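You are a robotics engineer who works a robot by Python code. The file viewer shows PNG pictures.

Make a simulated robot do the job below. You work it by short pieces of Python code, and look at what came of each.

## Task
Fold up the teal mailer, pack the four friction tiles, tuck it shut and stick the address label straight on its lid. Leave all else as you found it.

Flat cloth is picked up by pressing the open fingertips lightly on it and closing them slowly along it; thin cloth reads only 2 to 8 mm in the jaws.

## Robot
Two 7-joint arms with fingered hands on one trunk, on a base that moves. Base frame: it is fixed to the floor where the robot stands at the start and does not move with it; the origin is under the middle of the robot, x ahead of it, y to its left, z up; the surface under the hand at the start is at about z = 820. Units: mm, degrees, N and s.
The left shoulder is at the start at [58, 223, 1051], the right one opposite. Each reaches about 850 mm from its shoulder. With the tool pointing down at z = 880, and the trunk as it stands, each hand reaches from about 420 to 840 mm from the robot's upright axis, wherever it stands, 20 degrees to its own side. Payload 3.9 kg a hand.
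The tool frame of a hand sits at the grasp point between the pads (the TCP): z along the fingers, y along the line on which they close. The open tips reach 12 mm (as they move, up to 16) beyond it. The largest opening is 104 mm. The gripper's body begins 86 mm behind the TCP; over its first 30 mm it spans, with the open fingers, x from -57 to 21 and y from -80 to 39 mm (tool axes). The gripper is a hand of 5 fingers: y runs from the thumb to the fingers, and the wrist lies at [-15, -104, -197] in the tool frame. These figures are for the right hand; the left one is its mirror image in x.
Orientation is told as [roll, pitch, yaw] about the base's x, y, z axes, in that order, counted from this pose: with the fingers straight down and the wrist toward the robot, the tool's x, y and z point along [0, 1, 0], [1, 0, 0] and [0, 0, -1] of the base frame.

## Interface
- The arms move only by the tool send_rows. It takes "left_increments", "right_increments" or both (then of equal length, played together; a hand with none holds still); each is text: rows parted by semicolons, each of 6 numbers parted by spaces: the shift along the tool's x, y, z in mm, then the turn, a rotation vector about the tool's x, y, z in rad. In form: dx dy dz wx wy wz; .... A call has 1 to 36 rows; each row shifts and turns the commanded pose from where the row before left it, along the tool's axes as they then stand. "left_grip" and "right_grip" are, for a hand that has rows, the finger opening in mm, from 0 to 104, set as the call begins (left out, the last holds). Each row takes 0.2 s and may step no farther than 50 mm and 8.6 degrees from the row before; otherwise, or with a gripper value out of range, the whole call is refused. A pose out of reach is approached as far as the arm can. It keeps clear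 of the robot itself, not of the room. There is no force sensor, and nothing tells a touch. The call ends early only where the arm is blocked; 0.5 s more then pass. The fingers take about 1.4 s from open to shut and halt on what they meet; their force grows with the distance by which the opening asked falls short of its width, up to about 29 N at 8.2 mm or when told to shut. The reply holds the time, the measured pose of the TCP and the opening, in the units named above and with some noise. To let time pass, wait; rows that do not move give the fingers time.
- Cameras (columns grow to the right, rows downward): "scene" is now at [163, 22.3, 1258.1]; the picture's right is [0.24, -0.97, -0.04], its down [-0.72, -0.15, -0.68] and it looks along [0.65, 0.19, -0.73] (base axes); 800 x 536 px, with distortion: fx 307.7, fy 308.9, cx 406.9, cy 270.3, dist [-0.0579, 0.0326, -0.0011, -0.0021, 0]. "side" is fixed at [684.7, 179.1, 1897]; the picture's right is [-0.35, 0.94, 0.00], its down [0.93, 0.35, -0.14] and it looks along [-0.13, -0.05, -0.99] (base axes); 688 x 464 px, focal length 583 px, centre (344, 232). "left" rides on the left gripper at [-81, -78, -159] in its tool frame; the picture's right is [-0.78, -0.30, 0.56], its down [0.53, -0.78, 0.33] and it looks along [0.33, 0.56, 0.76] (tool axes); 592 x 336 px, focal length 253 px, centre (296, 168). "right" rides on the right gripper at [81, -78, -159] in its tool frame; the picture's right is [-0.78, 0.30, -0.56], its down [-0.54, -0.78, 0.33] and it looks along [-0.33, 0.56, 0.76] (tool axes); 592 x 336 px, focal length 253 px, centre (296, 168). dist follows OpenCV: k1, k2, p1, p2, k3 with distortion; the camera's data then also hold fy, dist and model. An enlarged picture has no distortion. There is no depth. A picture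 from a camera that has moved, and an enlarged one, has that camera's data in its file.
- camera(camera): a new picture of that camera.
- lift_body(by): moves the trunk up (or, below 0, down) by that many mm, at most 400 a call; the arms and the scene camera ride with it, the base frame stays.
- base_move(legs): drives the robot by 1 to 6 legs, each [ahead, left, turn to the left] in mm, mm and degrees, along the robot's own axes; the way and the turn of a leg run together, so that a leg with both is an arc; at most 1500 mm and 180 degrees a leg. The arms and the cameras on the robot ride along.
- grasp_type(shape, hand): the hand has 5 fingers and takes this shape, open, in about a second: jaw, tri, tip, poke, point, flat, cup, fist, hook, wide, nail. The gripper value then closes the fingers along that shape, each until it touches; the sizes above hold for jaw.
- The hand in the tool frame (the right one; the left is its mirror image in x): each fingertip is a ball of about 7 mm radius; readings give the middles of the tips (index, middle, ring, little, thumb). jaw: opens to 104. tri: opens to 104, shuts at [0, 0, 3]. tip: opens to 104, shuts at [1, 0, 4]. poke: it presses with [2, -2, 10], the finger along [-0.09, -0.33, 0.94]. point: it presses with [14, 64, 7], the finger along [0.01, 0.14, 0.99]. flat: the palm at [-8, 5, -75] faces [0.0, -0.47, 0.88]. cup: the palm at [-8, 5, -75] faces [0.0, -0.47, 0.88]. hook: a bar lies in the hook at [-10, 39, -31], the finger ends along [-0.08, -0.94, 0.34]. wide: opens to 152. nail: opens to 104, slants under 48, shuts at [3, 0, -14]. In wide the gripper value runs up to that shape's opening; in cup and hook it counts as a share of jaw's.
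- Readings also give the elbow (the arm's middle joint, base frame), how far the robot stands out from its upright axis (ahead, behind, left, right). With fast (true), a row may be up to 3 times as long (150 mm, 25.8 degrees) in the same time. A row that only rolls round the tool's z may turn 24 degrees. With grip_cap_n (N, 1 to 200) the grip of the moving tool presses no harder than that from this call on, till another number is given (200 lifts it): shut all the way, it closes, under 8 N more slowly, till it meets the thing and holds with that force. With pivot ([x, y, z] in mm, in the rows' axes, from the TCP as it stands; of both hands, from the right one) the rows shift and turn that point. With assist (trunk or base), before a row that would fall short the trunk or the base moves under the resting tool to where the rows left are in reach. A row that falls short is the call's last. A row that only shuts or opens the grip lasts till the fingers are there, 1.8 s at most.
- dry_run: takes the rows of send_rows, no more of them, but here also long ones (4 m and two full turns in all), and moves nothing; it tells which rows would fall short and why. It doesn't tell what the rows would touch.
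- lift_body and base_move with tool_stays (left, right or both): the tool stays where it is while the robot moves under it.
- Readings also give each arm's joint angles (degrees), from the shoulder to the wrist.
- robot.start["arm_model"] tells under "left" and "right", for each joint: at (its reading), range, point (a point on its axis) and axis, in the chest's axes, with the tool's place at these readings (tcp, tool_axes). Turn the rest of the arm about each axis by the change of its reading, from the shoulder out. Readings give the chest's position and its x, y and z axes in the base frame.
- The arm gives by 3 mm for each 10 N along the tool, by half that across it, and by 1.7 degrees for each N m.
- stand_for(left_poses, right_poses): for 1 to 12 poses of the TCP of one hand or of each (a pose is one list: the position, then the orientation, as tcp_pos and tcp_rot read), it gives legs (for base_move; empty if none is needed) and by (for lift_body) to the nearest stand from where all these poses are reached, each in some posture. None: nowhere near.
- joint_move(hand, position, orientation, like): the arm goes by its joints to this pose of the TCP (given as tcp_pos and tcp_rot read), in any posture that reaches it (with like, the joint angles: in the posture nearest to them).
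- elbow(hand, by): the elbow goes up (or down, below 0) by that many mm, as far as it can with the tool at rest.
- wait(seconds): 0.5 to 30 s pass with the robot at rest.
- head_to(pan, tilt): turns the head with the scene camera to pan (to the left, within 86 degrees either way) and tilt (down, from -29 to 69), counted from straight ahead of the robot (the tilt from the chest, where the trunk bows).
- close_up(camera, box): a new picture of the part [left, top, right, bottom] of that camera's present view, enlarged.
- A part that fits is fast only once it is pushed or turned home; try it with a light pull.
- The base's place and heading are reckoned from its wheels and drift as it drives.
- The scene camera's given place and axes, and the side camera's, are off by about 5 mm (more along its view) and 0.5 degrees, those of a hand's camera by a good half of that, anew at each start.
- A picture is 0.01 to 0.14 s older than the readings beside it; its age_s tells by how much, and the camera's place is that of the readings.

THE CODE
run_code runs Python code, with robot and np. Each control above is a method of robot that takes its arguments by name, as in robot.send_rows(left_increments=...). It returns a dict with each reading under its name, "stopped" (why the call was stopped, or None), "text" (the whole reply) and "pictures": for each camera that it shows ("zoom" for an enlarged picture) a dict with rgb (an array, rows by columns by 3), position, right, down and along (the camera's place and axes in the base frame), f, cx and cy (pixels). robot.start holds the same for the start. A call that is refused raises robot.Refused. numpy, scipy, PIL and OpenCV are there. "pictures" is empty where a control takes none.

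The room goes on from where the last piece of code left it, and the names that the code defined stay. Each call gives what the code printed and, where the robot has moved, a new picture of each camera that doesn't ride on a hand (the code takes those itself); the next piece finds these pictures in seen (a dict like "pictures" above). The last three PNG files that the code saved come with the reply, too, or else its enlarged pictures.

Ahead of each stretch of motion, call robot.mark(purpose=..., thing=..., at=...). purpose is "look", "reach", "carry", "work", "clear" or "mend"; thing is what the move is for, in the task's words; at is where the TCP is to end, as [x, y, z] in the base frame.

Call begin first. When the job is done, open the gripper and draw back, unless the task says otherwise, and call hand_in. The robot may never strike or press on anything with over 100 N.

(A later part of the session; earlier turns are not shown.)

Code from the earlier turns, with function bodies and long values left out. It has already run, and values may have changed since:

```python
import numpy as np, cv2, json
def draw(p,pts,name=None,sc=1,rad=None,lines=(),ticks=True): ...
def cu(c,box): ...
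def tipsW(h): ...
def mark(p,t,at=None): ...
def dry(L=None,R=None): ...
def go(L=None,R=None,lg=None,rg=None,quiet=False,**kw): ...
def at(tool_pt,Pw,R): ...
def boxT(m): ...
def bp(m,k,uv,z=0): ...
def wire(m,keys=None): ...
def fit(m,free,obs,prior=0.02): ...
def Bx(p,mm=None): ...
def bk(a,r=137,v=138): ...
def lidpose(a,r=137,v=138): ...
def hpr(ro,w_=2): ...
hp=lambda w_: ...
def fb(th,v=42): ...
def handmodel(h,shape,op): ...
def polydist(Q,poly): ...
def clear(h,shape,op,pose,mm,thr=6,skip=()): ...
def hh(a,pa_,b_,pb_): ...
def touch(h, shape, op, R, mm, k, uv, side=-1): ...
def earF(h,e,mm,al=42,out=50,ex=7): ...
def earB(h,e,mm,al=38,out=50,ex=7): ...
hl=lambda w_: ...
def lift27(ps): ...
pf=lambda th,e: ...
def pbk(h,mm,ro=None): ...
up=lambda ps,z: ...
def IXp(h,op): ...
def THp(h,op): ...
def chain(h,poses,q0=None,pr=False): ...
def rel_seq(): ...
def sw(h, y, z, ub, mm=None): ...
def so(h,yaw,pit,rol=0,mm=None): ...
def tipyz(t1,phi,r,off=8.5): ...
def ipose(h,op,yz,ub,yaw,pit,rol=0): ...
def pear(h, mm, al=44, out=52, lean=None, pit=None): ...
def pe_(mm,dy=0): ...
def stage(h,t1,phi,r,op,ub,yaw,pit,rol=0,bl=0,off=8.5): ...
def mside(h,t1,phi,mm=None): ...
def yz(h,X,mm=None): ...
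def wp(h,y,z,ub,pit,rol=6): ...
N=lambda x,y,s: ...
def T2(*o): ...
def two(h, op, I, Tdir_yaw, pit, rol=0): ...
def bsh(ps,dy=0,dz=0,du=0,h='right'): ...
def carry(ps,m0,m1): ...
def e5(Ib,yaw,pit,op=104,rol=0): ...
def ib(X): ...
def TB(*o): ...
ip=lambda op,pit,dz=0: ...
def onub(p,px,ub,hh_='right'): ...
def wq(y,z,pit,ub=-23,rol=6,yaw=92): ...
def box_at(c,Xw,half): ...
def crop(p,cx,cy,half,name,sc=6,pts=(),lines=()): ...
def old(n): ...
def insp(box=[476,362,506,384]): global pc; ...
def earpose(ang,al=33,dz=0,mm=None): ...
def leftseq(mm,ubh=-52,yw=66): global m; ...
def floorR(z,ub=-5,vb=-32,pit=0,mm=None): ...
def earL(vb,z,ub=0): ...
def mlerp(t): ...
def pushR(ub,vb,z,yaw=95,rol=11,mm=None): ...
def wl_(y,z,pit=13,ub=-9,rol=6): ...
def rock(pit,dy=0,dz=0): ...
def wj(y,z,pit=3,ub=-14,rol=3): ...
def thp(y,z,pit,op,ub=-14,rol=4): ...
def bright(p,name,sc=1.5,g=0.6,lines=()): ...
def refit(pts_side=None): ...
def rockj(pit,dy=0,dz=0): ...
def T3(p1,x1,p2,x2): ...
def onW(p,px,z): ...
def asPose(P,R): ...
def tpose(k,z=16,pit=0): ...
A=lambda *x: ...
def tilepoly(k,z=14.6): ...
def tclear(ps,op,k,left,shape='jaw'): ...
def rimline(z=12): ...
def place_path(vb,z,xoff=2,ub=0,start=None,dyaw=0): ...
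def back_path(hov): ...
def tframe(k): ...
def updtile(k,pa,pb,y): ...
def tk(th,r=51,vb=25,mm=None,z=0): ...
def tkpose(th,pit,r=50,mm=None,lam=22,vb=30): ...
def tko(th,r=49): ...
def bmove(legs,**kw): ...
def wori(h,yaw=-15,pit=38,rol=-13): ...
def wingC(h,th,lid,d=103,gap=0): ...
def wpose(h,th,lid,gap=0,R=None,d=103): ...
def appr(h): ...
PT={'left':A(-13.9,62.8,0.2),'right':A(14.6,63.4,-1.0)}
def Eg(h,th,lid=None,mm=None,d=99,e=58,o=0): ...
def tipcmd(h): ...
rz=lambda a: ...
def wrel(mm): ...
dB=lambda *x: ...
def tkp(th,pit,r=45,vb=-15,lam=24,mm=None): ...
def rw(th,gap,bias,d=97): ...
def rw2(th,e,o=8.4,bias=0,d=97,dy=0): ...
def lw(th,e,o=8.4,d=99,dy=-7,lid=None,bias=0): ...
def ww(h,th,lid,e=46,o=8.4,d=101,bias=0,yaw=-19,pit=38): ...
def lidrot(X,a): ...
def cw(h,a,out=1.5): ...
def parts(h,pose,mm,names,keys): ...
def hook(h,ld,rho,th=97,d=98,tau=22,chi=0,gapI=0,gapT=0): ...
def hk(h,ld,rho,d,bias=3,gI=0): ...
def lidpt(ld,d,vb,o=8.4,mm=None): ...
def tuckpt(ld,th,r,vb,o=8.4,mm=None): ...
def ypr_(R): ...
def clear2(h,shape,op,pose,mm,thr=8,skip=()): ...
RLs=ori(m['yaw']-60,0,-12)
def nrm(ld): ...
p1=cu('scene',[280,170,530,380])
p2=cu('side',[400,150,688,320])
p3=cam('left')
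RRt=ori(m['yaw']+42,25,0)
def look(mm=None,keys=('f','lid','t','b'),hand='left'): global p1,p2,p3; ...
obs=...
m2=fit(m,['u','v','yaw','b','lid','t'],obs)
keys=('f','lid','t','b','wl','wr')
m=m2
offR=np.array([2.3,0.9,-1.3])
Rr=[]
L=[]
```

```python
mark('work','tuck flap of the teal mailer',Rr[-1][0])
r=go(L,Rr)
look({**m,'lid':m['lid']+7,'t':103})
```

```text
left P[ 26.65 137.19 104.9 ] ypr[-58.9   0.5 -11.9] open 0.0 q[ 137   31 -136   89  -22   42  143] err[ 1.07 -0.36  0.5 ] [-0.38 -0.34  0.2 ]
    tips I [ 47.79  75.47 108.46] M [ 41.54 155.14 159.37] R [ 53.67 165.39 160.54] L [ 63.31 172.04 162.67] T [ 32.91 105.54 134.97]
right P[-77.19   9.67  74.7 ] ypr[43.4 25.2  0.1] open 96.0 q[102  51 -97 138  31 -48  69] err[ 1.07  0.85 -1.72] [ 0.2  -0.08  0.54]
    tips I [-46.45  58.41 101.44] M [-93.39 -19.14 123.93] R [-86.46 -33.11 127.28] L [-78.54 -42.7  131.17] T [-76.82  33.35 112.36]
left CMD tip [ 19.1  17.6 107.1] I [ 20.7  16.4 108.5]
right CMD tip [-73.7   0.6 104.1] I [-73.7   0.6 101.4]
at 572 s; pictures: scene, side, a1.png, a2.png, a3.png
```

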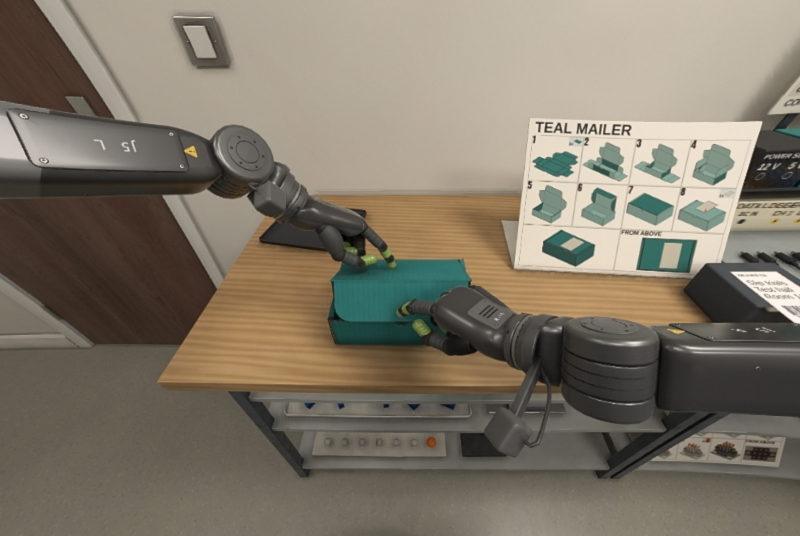

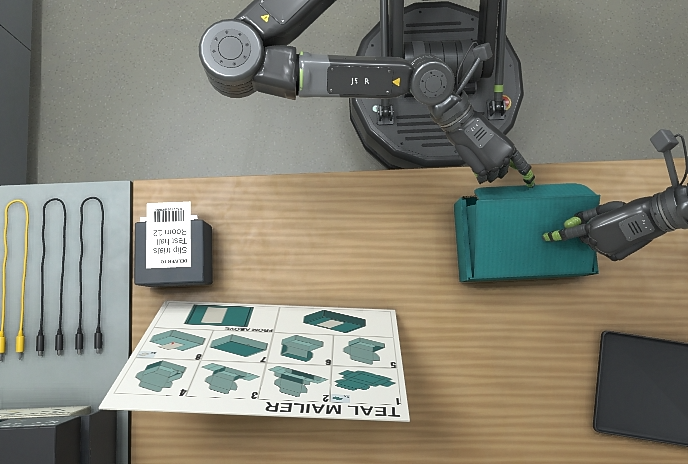

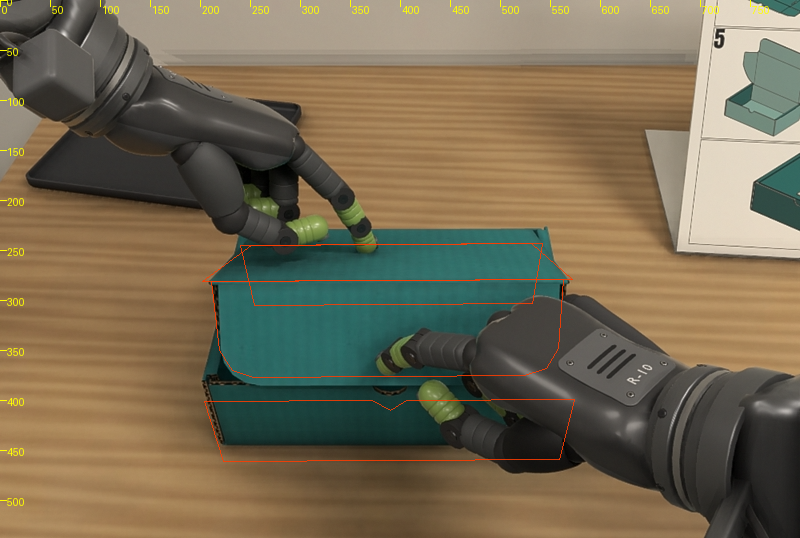

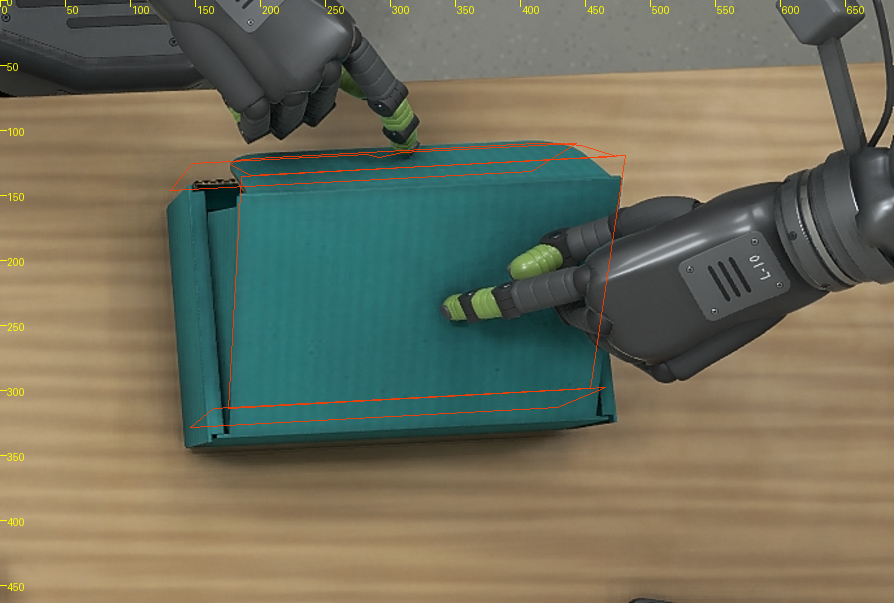

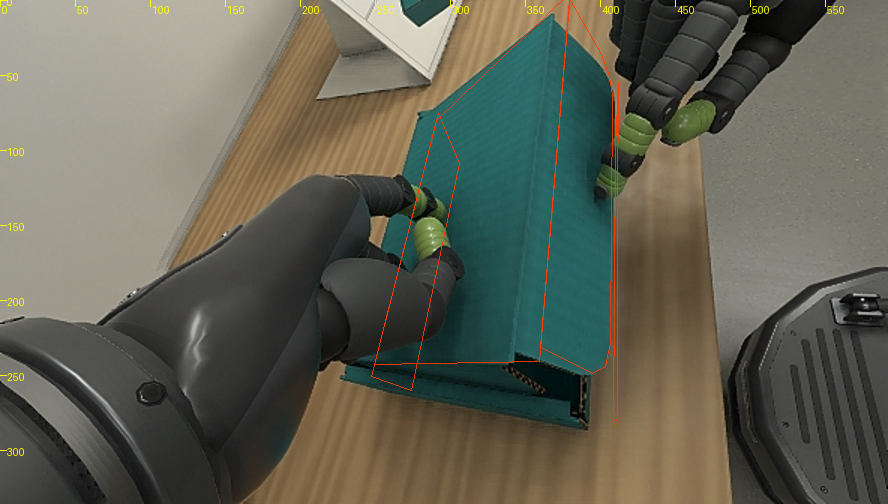

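```python
obs=[(p1,'lid',(279,102),(208,283)),(p1,'lid',(279,-102),(569,282)),(p1,'f',(-72,110),(226,444)),(p1,'t',(340,79),(252,384)),
(p2,'lid',(279,102),(621/1.3,177/1.3)),(p2,'lid',(140,-102),(230/1.3,433/1.3)),(p2,'lid',(140,102),(597/1.3,417/1.3)),(p2,'t',(340,79),(548/1.3,142/1.3)),(p2,'f',(-139,-110),(194/1.3,184/1.3)),
(p3,'lid',(279,102),(513/1.5,362/1.5)),(p3,'lid',(279,-102),(552/1.5,14/1.5)),(p3,'t',(340,79),(611/1.5,347/1.5)),(p3,'f',(-139,110),(585/1.5,427/1.5))]
m2=fit({**m,'u':42,'lid':57,'t':88},['u','v','yaw','b','lid','t','f'],obs)
keys=('f','lid','t','b')
draw(p1,[],'a1.png',lines=wire(m2,keys));draw(p2,[],'a2.png',sc=1.3,lines=wire(m2,keys));draw(p3,[],'a3.png',sc=1.5,lines=wire(m2,keys))
m=m2
for h,k in (('left','lid'),('right','t')):
    T=boxT(m2)[k]; print(h,(T[:3,:3].T@(tipsW(h)[0]-T[:3,3])).round(1),(T[:3,:3].T@(tipcmd(h)-T[:3,3])).round(1))
print('tuck tip',ib(bp(m,'t',(340,0))),'crease',ib(bp(m,'t',(279,0))),'front top',ib(bp(m,'f',(-139,50))))
```

```text
{'u': 40.4, 'v': 59.6, 'yaw': 0.4, 'b': 93.4, 'lid': 58.4, 't': 86.4, 'f': 87.6} res [0.99 2.09 0.14 0.33 1.04 0.8  1.44 7.32 1.53 1.77 2.37 1.03 5.72]
left [212.   15.8  -6.3] [212.8  17.   -4.3]
right [324.2  -0.6 -10. ] [321.9  -0.7 -11.4]
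tuck tip [-86.7   0.   82.7] crease [-54.5   0.  134.6] front top [-74.8  50.   67.9]
at 572 s; pictures: a1.png, a2.png, a3.png
```

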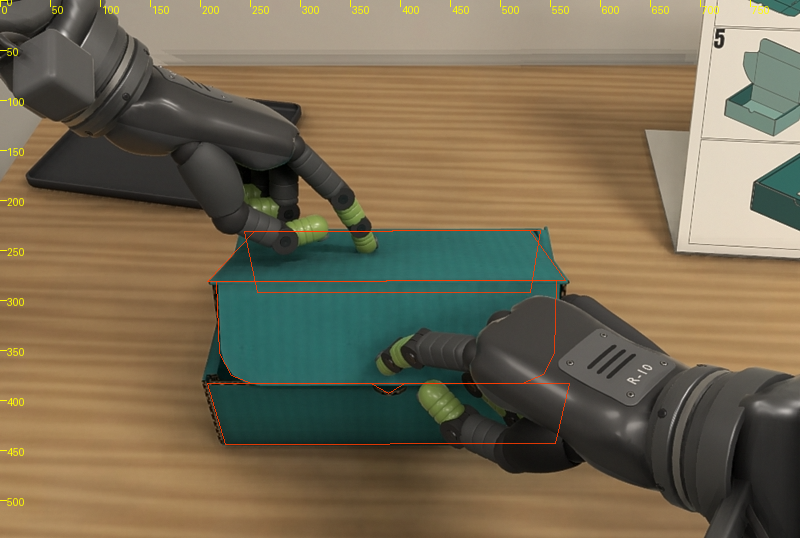

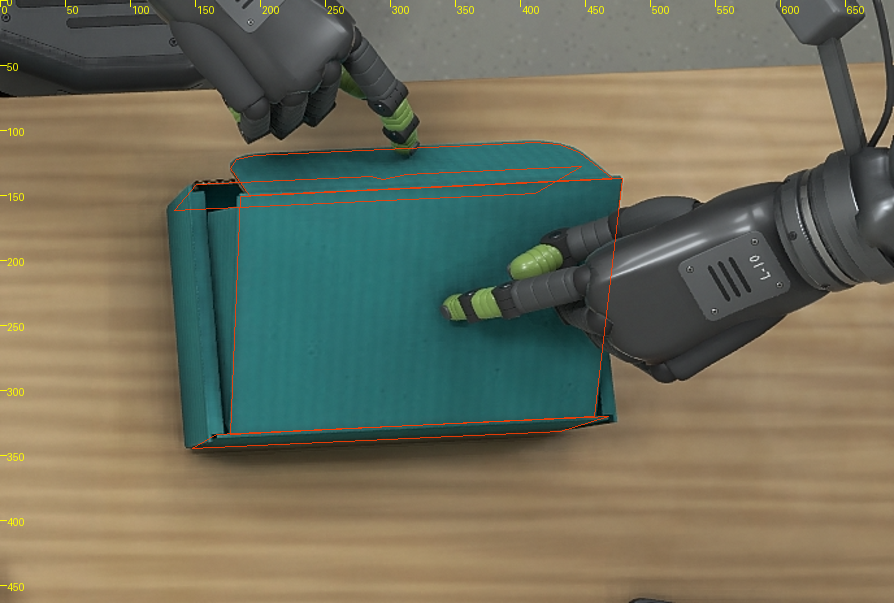

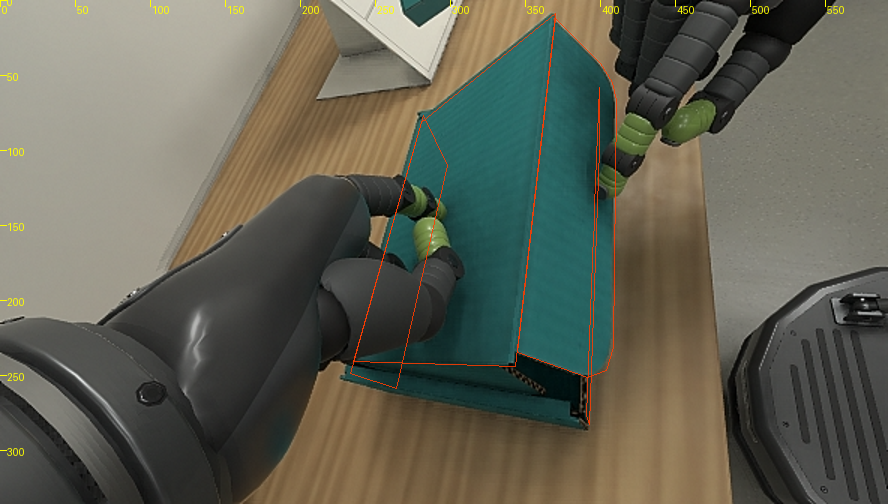

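```python
t0=tipcmd('right')
Rr=[at(PT['right'],t0+dB(13*s_,0,-1.0*s_),RRt) for s_ in (0.15,0.42,0.72,1.0)]
mark('work','tuck flap of the teal mailer',Rr[-1][0])
r=go(None,Rr)
look({**m,'t':100})
```

```text
right P[-65.64   9.26  72.3 ] ypr[43.6 25.1  0.1] open 96.0 q[102  51 -97 136  32 -46  67] err[-0.39  0.35 -3.12] [ 0.13 -0.01  0.74]
    tips I [-35.3   58.73  98.71] M [-81.68 -19.55 121.58] R [-74.69 -33.48 124.94] L [-66.74 -43.04 128.84] T [-65.31  32.99 109.93]
left CMD tip [  5.8  17.  107.1] I [  6.2  17.3 109.9]
right CMD tip [-73.8  -0.7 103.1] I [-75.7  -0.3  98.7]
at 573 s; pictures: scene, side, a1.png, a2.png, a3.png
```

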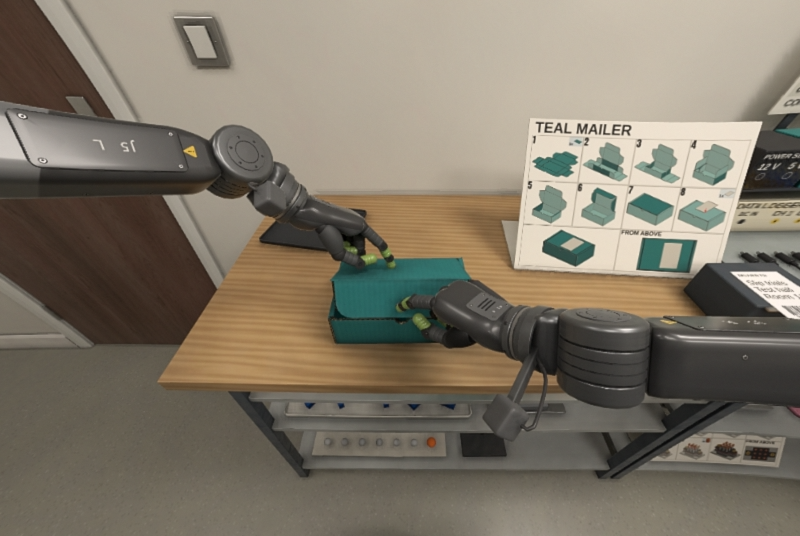

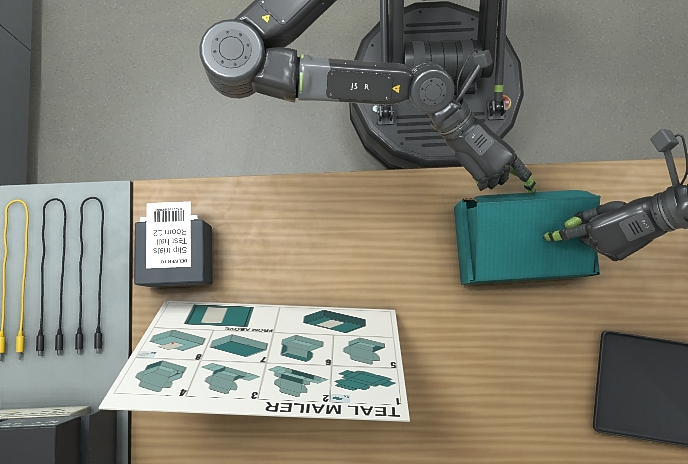

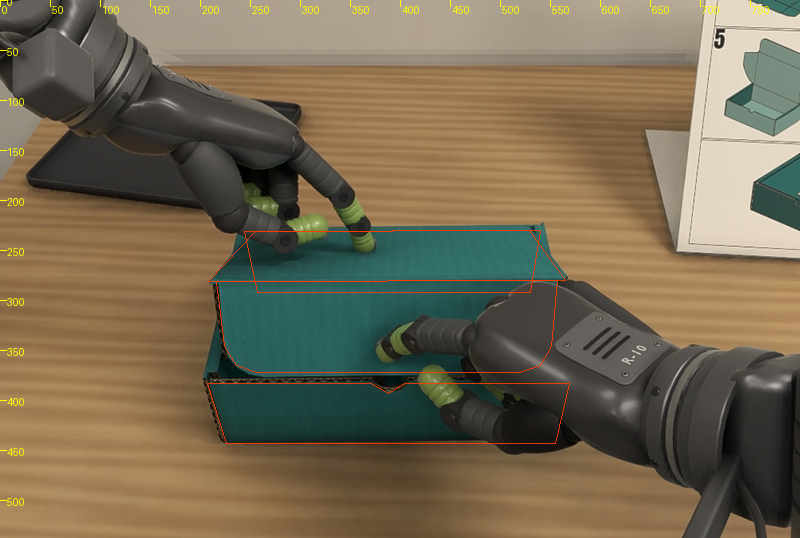

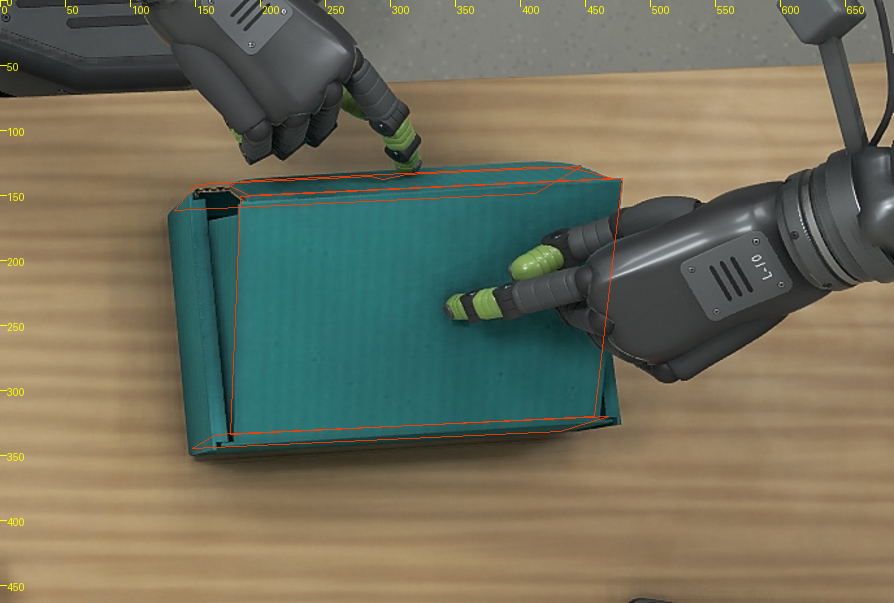

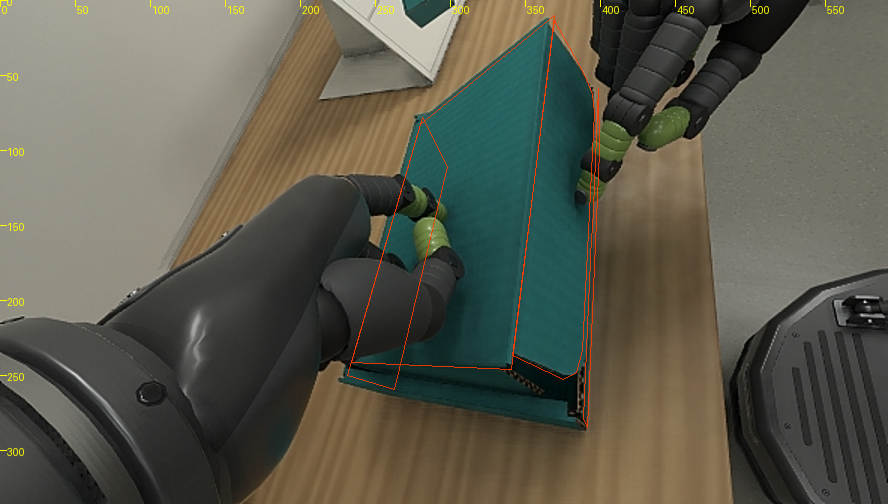

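```python
obs=[(p1,'lid',(279,102),(209,280)),(p1,'lid',(279,-102),(567,279)),(p1,'f',(-72,110),(226,442)),(p1,'t',(340,79),(256,376)),(p1,'f',(-139,110),(208,380)),(p1,'f',(-139,10),(373,379)),
(p2,'lid',(279,102),(621/1.3,179/1.3)),(p2,'lid',(140,-102),(232/1.3,440/1.3)),(p2,'lid',(140,102),(600/1.3,421/1.3)),(p2,'t',(340,79),(540/1.3,162/1.3)),(p2,'f',(-139,-110),(196/1.3,190/1.3)),
(p3,'lid',(279,102),(510/1.5,364/1.5)),(p3,'lid',(279,-102),(549/1.5,17/1.5)),(p3,'t',(340,79),(586/1.5,347/1.5))]
m=fit({**m,'u':43,'t':97},['u','v','yaw','b','lid','t','f'],obs)
def rep():
  for h,k in (('left','lid'),('right','t')):
    T=boxT(m)[k]; print(h,(T[:3,:3].T@(tipsW(h)[0]-T[:3,3])).round(1),(T[:3,:3].T@(tipcmd(h)-T[:3,3])).round(1))
  print('tuck tip',ib(bp(m,'t',(340,0))),'crease',ib(bp(m,'t',(279,0))),'front top',ib(bp(m,'f',(-139,50))))
rep()
z1=cu('left',[310,180,430,300]); bright(z1,'a1.png',sc=1.3,g=0.7)
z2=cu('scene',[320,290,410,350]); bright(z2,'a2.png',sc=1,g=0.7)
```

```text
{'u': 42.6, 'v': 59.9, 'yaw': 0.9, 'b': 93.3, 'lid': 58.8, 't': 95.6, 'f': 88.3} res [0.17 1.28 0.63 0.67 0.73 0.39 1.1  0.35 2.27 4.11 0.63 1.87 0.64 1.61]
left [215.7  17.   -6.3] [214.7  16.7  -3.7]
right [320.4   0.1  -8.1] [315.6  -0.3  -8. ]
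tuck tip [-77.9  -0.   77.5] crease [-54.8  -0.  133.9] front top [-74.  50.  68.]
at 573 s; pictures: a1.png, a2.png
```

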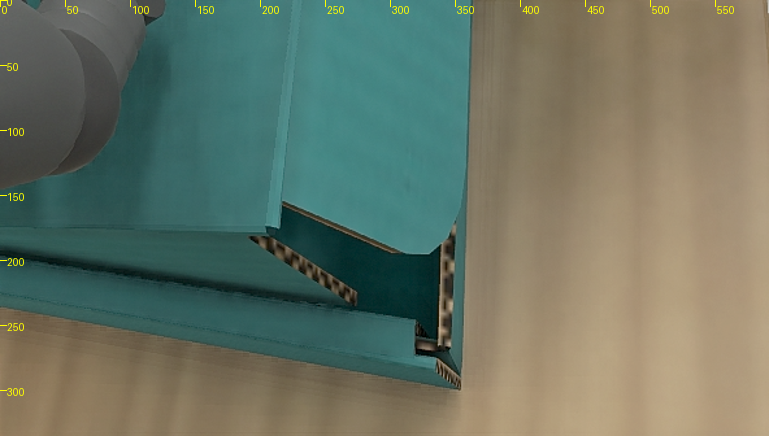

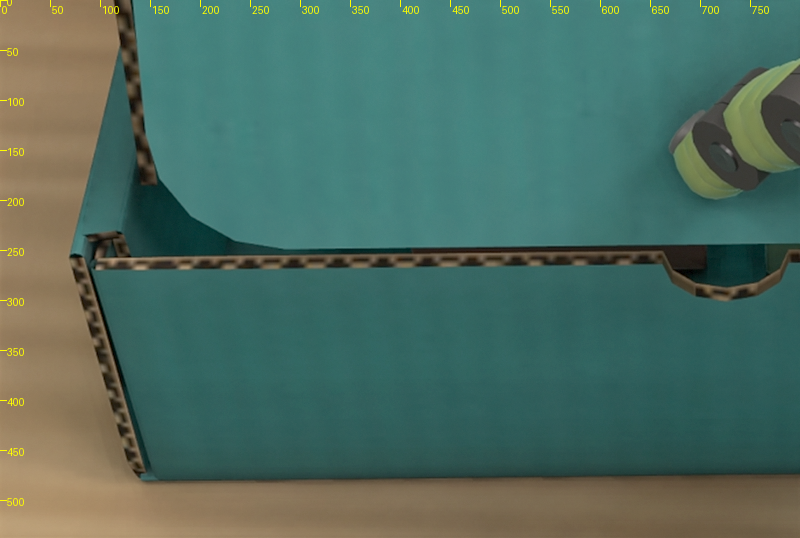

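```python
t0=tipcmd('right')
Rr=[at(PT['right'],t0+dB(11*s_,0,-0.5*s_),RRt) for s_ in (0.15,0.42,0.72,1.0)]
mark('work','tuck flap of the teal mailer',Rr[-1][0])
r=go(None,Rr)
look({**m,'t':105})
z1=cu('left',[310,180,430,300]); bright(z1,'a4.png',sc=1.3,g=0.7)
```

```text
right P[-55.05  10.45  73.3 ] ypr[43.6 25.1  0.1] open 96.0 q[102  50 -97 134  33 -45  66] err[-0.8   1.37 -1.62] [ 0.13 -0.01  0.74]
    tips I [-24.15  59.35 100.16] M [-71.09 -18.36 122.58] R [-64.11 -32.29 125.94] L [-56.15 -41.85 129.84] T [-54.72  34.18 110.93]
left CMD tip [  3.8  16.7 107.1] I [  6.7  16.3 108.2]
right CMD tip [-65.   -0.3 102.6] I [-66.7   0.5 100.2]
at 574 s; pictures: scene, side, a2.png, a3.png, a4.png
```

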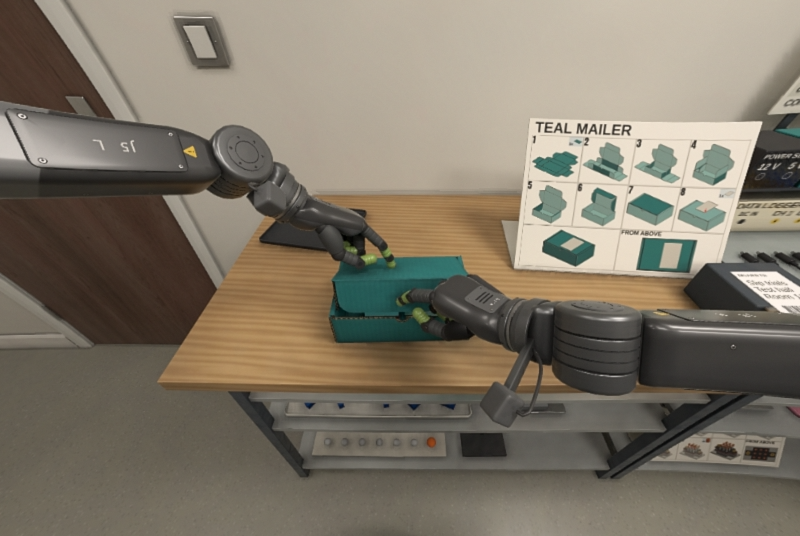

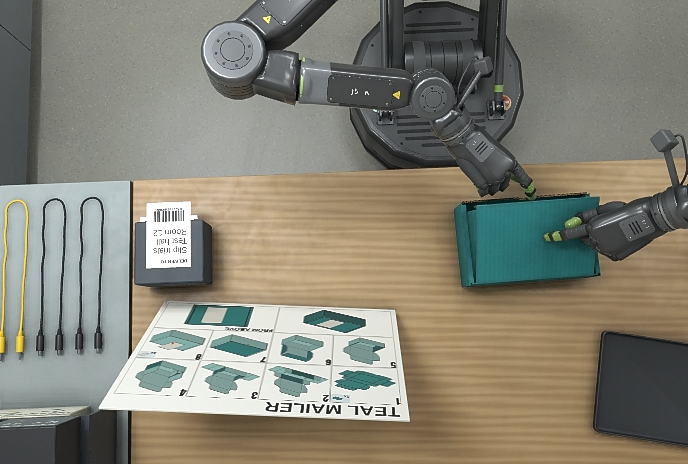

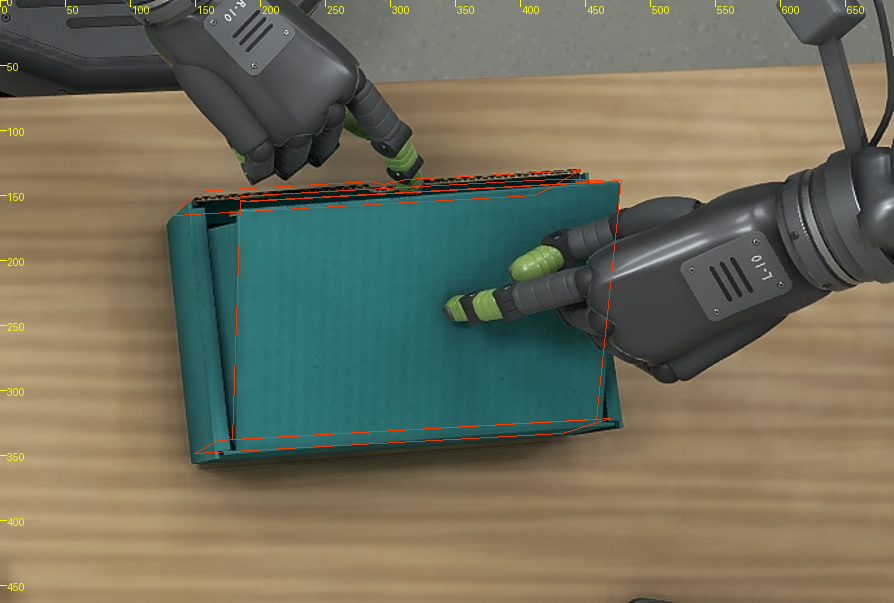

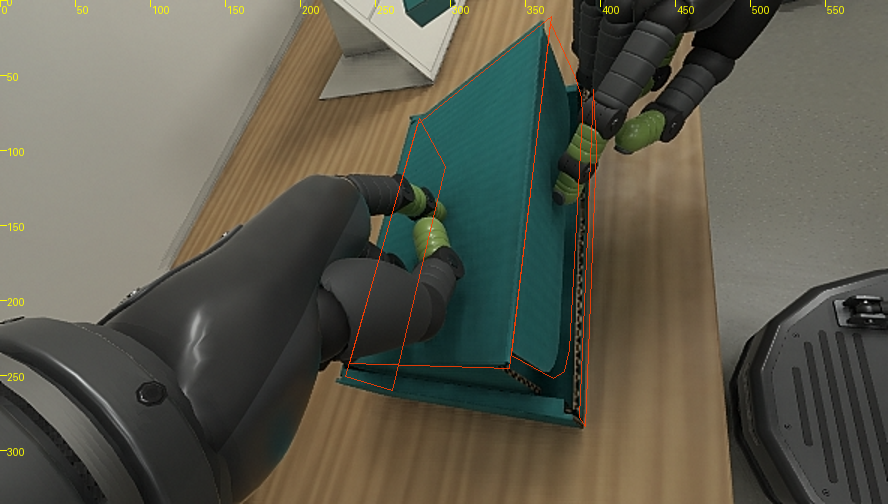

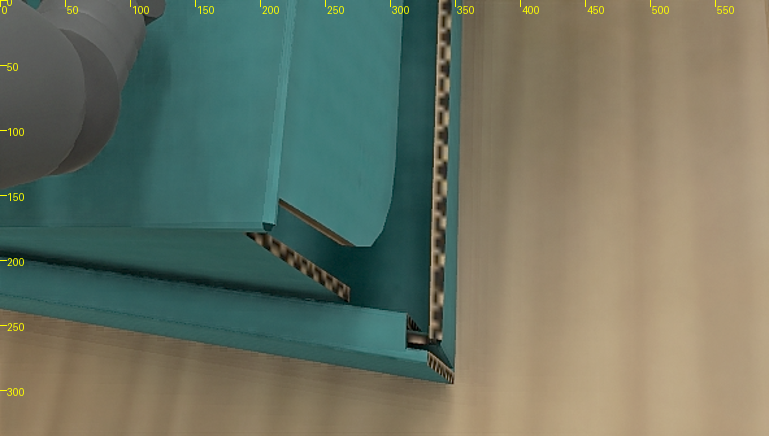

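```python
obs=[(p2,'lid',(279,102),(619/1.3,181/1.3)),(p2,'lid',(140,-102),(234/1.3,450/1.3)),(p2,'lid',(140,102),(603/1.3,424/1.3)),(p2,'f',(-139,-110),(195/1.3,200/1.3)),(p2,'lid',(279,-102),(238/1.3,211/1.3)),(p2,'f',(-139,110),(583/1.3,173/1.3)),
(p3,'lid',(279,102),(510/1.5,364/1.5)),(p3,'lid',(279,-102),(543/1.5,19/1.5)),(z1,'t',(340,79),(393/1.3,190/1.3)),(z1,'f',(-139,110),(435/1.3,340/1.3)),(z1,'lid',(279,102),(268/1.3,228/1.3))]
m=fit({**m,'u':46,'t':107},['u','v','yaw','b','lid','t','f'],obs); rep()
keys=('f','lid','t','b')
draw(p1,[],'a1.png',lines=wire(m,keys)); draw(z1,[],'a2.png',sc=1.3,lines=wire(m,keys))
```

```text
{'u': 43.4, 'v': 59.7, 'yaw': 1.9, 'b': 90.9, 'lid': 61.9, 't': 108.4, 'f': 90.7} res [1.28 0.94 2.55 0.49 0.15 2.47 1.16 0.36 1.04 1.6  0.87]
left [215.5  16.4  -5.3] [217.6  16.9  -3. ]
right [313.3   1.9  -9.7] [310.6   1.1  -8.4]
tuck tip [-62.    0.   72.2] crease [-52.7   0.  132.5] front top [-71.2  50.   68. ]
at 574 s; pictures: a1.png, a2.png
```

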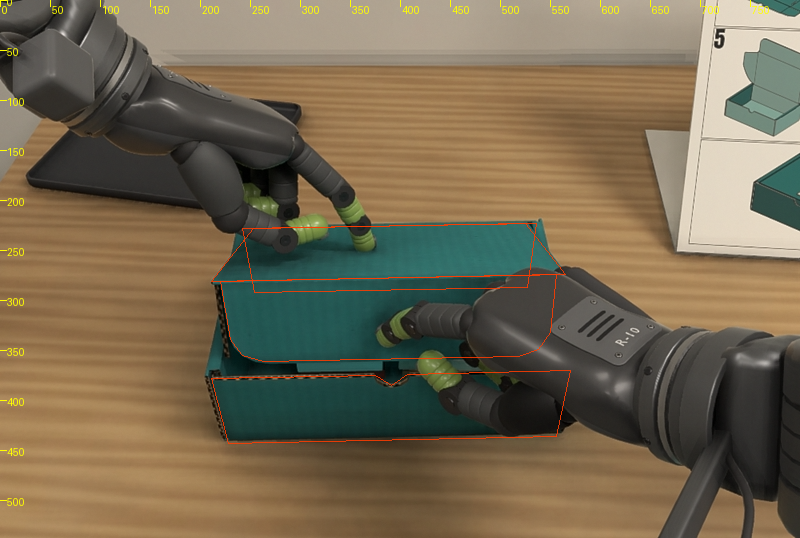

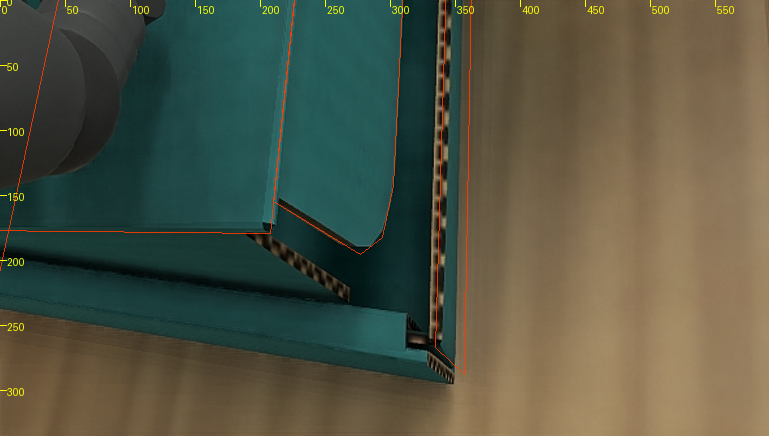

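```python
Rr=[];L=[]
for s_ in [0.12,0.34,0.56,0.78,1.0]:
    l_=m['lid']+10*s_; th=m['t']-4.5*s_**2
    Rr.append(at(PT['right'],tuckpt(l_,th,31.6-6.5*s_,1.1,o=8.4),RRt))
    L.append(at(PT['left'],lidpt(l_,77.3,16.9,o=3),RLs))
    mm={**m,'lid':l_,'t':th}
    print(ib(Rr[-1][0]+RRt@PT['right']),ib(L[-1][0]+RLs@PT['left']),ib(bp(mm,'t',(340,0))),clear2('right','point',0,Rr[-1],mm),'|',clear2('left','point',0,L[-1],mm))
txt=dry(L,Rr); print(txt[:60])
if txt.startswith('every'):
    mark('work','lid and tuck flap of the teal mailer',L[-1][0])
    r=go(L,Rr); look(mm)
```

```text
[-66.4   1.1 100.5] [  2.8  16.9 105.6] [-62.1   0.   69.5] t:I-1 | lid:I-5 lid:T6
[-67.6   1.1  96.7] [  1.4  16.9 102.9] [-62.5  -0.   64.4] t:I-1 | lid:I-5 lid:T8
[-68.9   1.1  93. ] [  0.2  16.9 100.2] [-63.2   0.   59.4] t:I-1 | lid:I-5
[-70.3   1.1  89.2] [-1.  16.9 97.5] [-64.2   0.   54.3] t:I-1 | lid:I-5
[-71.7   1.1  85.5] [-2.  16.9 94.7] [-65.4  -0.   49.2] t:I-1 | lid:I-5
every row is in reach
left fingertips at the last pose, as n
left P[ 21.94 136.57  93.2 ] ypr[-58.6   1.  -11.9] open 0.0 q[ 136   32 -136   91  -22   39  143] err[ 1.67 -0.84  1.18] [-0.8 -0.6  0.5]
    tips I [44.28 74.26 98.18] M [ 36.48 155.   147.6 ] R [ 48.56 165.32 148.75] L [ 58.15 172.04 150.87] T [ 28.23 105.17 123.54]
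right P[-60.23   9.48  53.9 ] ypr[43.6 24.8  0. ] open 0.0 q[ 99  50 -98 134  28 -45  68] err[-0.11  0.58 -3.92] [-0.14  0.15  0.7 ]
    tips I [-27.73  58.8   78.84] M [-76.16 -19.08 103.36] R [-69.18 -33.   106.77] L [-61.22 -42.55 110.69] T [-59.78  33.39  91.41]
left CMD tip [-2.  16.9 94.7] I [ 1.4 14.5 98.2]
right CMD tip [-71.7   1.1  85.5] I [-71.1   1.5  78.8]
at 576 s; pictures: scene, side, a1.png, a2.png, a3.png
```

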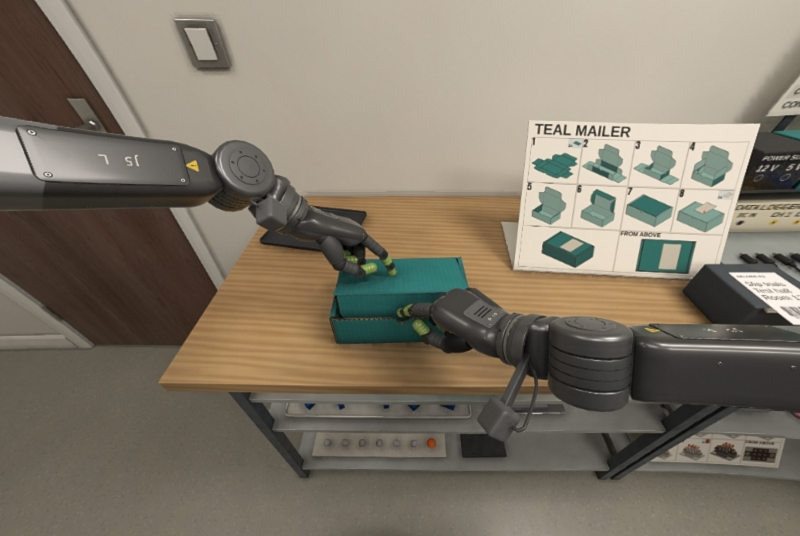

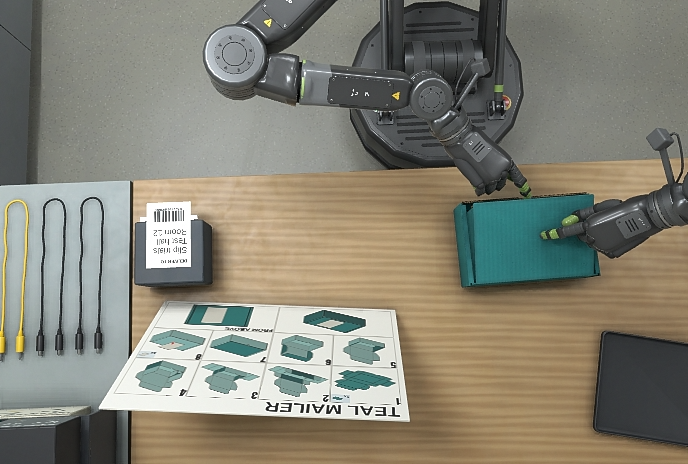

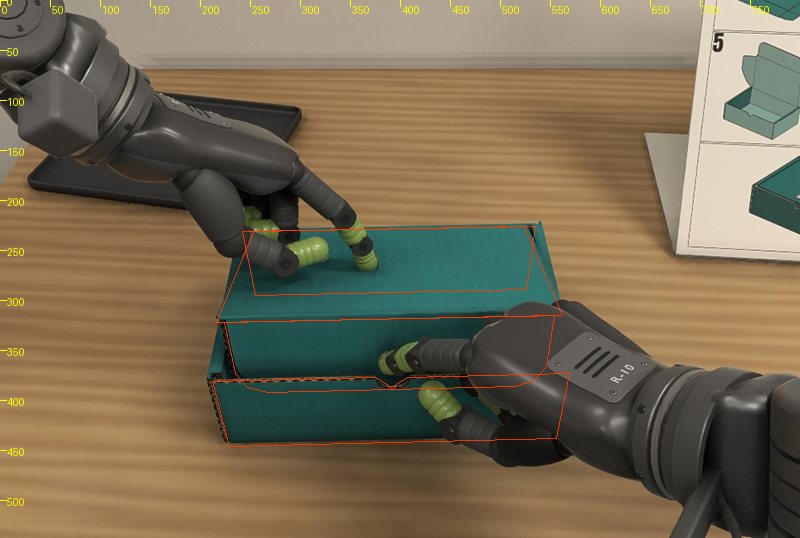

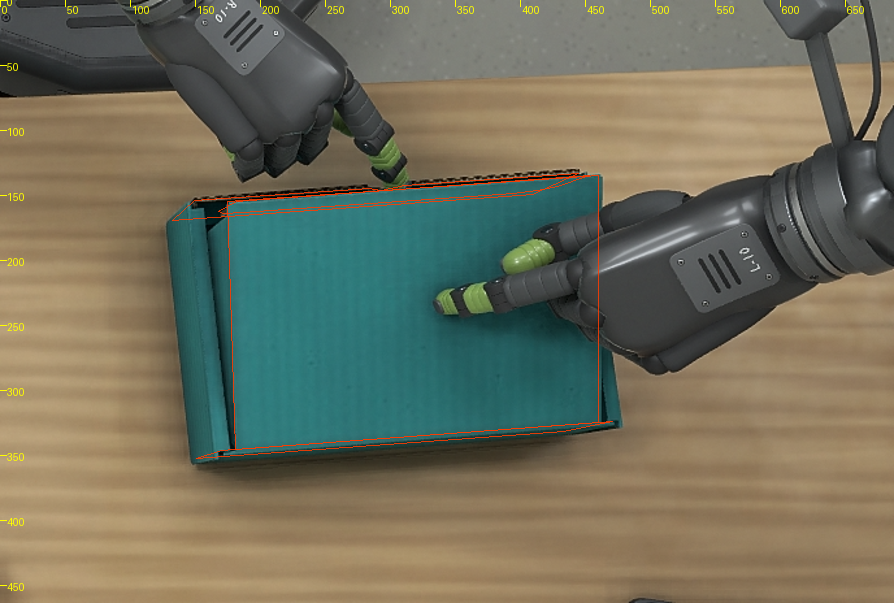

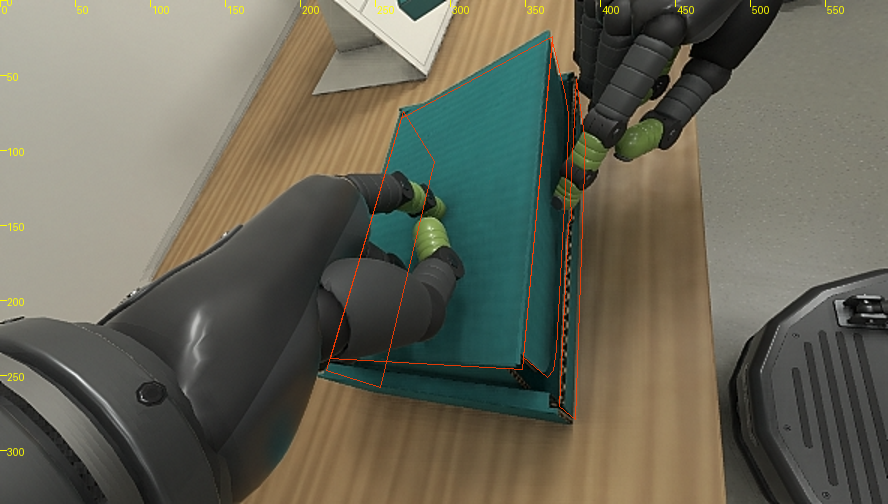

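```python
m.update(u=45.0,lid=70,b=92.5,f=88.5,t=101)
t0=tipcmd('right'); 
pts=[t0+dB(-5,0,1),t0+dB(-13,0,5),t0+dB(-18,-1,16),Bx([-86,-2,113]),Bx([-75,-5,118]),Bx([-63,-8,112]),Bx([-57,-10,100]),Bx([-56,-10,90]),Bx([-56,-10,83]),Bx([-56,-10,79.5])]
Rr=[at(PT['right'],p_,RRt) for p_ in pts]
lds=[70,70.3,72,74.5,77,79.5,82,84,85.8,87]
tl=tipcmd('left'); T=boxT(m)['lid']; loc=T[:3,:3].T@(tl-T[:3,3]); print(loc)
L=[at(PT['left'],lidpt(l_,loc[0]-140,loc[1],o=-loc[2]+(4.5+loc[2])*i/9),RLs) for i,l_ in enumerate(lds)]
for a,b_,l_ in zip(L,Rr,lds):
    mm={**m,'lid':l_,'t':95}; print(ib(b_[0]+RRt@PT['right']),ib(a[0]+RLs@PT['left']),clear2('right','point',0,b_,mm),'|',clear2('left','point',0,a,mm))
txt=dry(L,Rr); print(txt[:60])
```

```text
[217.05  16.95  -2.74]
[-78.3   1.2  86.5] [-3.6 17.  94.7] t:I0 | lid:I-5
[-86.3   1.2  90.5] [-3.7 17.  94.5]  | lid:I-5
[-91.3   0.2 101.5] [-4.4 17.  92.5]  | lid:I-4
[-86.  -2. 113.] [-5.3 17.  89.5]  | lid:I-4
[-75.  -5. 118.] [-6.1 17.  86.4]  | lid:I-4
[-63.  -8. 112.] [-6.7 17.  83.3]  | lid:I-4
[-57. -10. 100.] [-7.3 17.  80.2]  | lid:I-4
[-56. -10.  90.] [-7.6 17.  77.7] lid:I5 | lid:I-4
[-56. -10.  83.] [-7.9 17.  75.5] lid:I2 | lid:I-3
[-56.  -10.   79.5] [-8.  17.  74.1] lid:I1 | lid:I-3
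every row is in reach
left fingertips at the last pose, as n
at 576 s; pictures: scene, side
```

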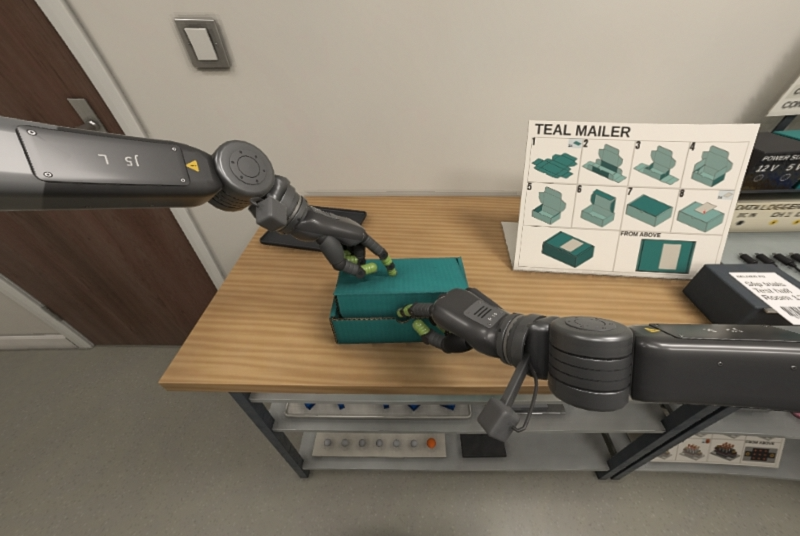

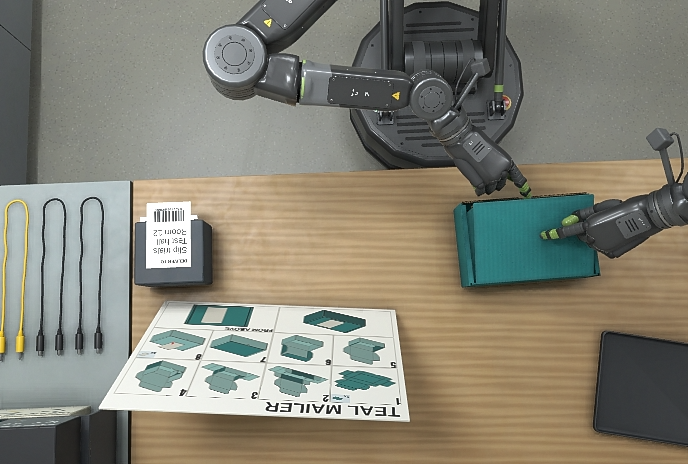

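```python
mark('work','lid of the teal mailer (tuck it shut)',Rr[-1][0])
r=go(L,Rr); look({**m,'lid':87,'t':90})
```

```text
left P[ 15.48 135.92  72.7 ] ypr[-59.2   0.6 -12. ] open 0.0 q[ 134   32 -137   92  -23   37  141] err[-0.44 -1.35  1.29] [-0.52 -0.31 -0.1 ]
    tips I [35.69 75.6  77.04] M [ 30.5  153.92 127.11] R [ 42.68 164.11 128.25] L [ 52.36 170.72 130.36] T [ 21.59 104.31 102.84]
right P[-40.8   -1.07  48.5 ] ypr[43.1 25.1  0.2] open 96.1 q[ 98  52 -98 131  29 -41  66] err[ 1.68  0.6  -3.3 ] [0.2  0.05 0.28]
    tips I [-7.82 47.47 75.04] M [-57.02 -29.81  97.77] R [-50.14 -43.8  101.1 ] L [-42.26 -53.43 104.98] T [-40.24  22.61  86.15]
left CMD tip [-8.  17.  74.1] I [-8.8 16.2 77. ]
right CMD tip [-56.  -10.   79.5] I [-53.2 -10.5  75. ]
at 579 s; pictures: scene, side, a1.png, a2.png, a3.png
```

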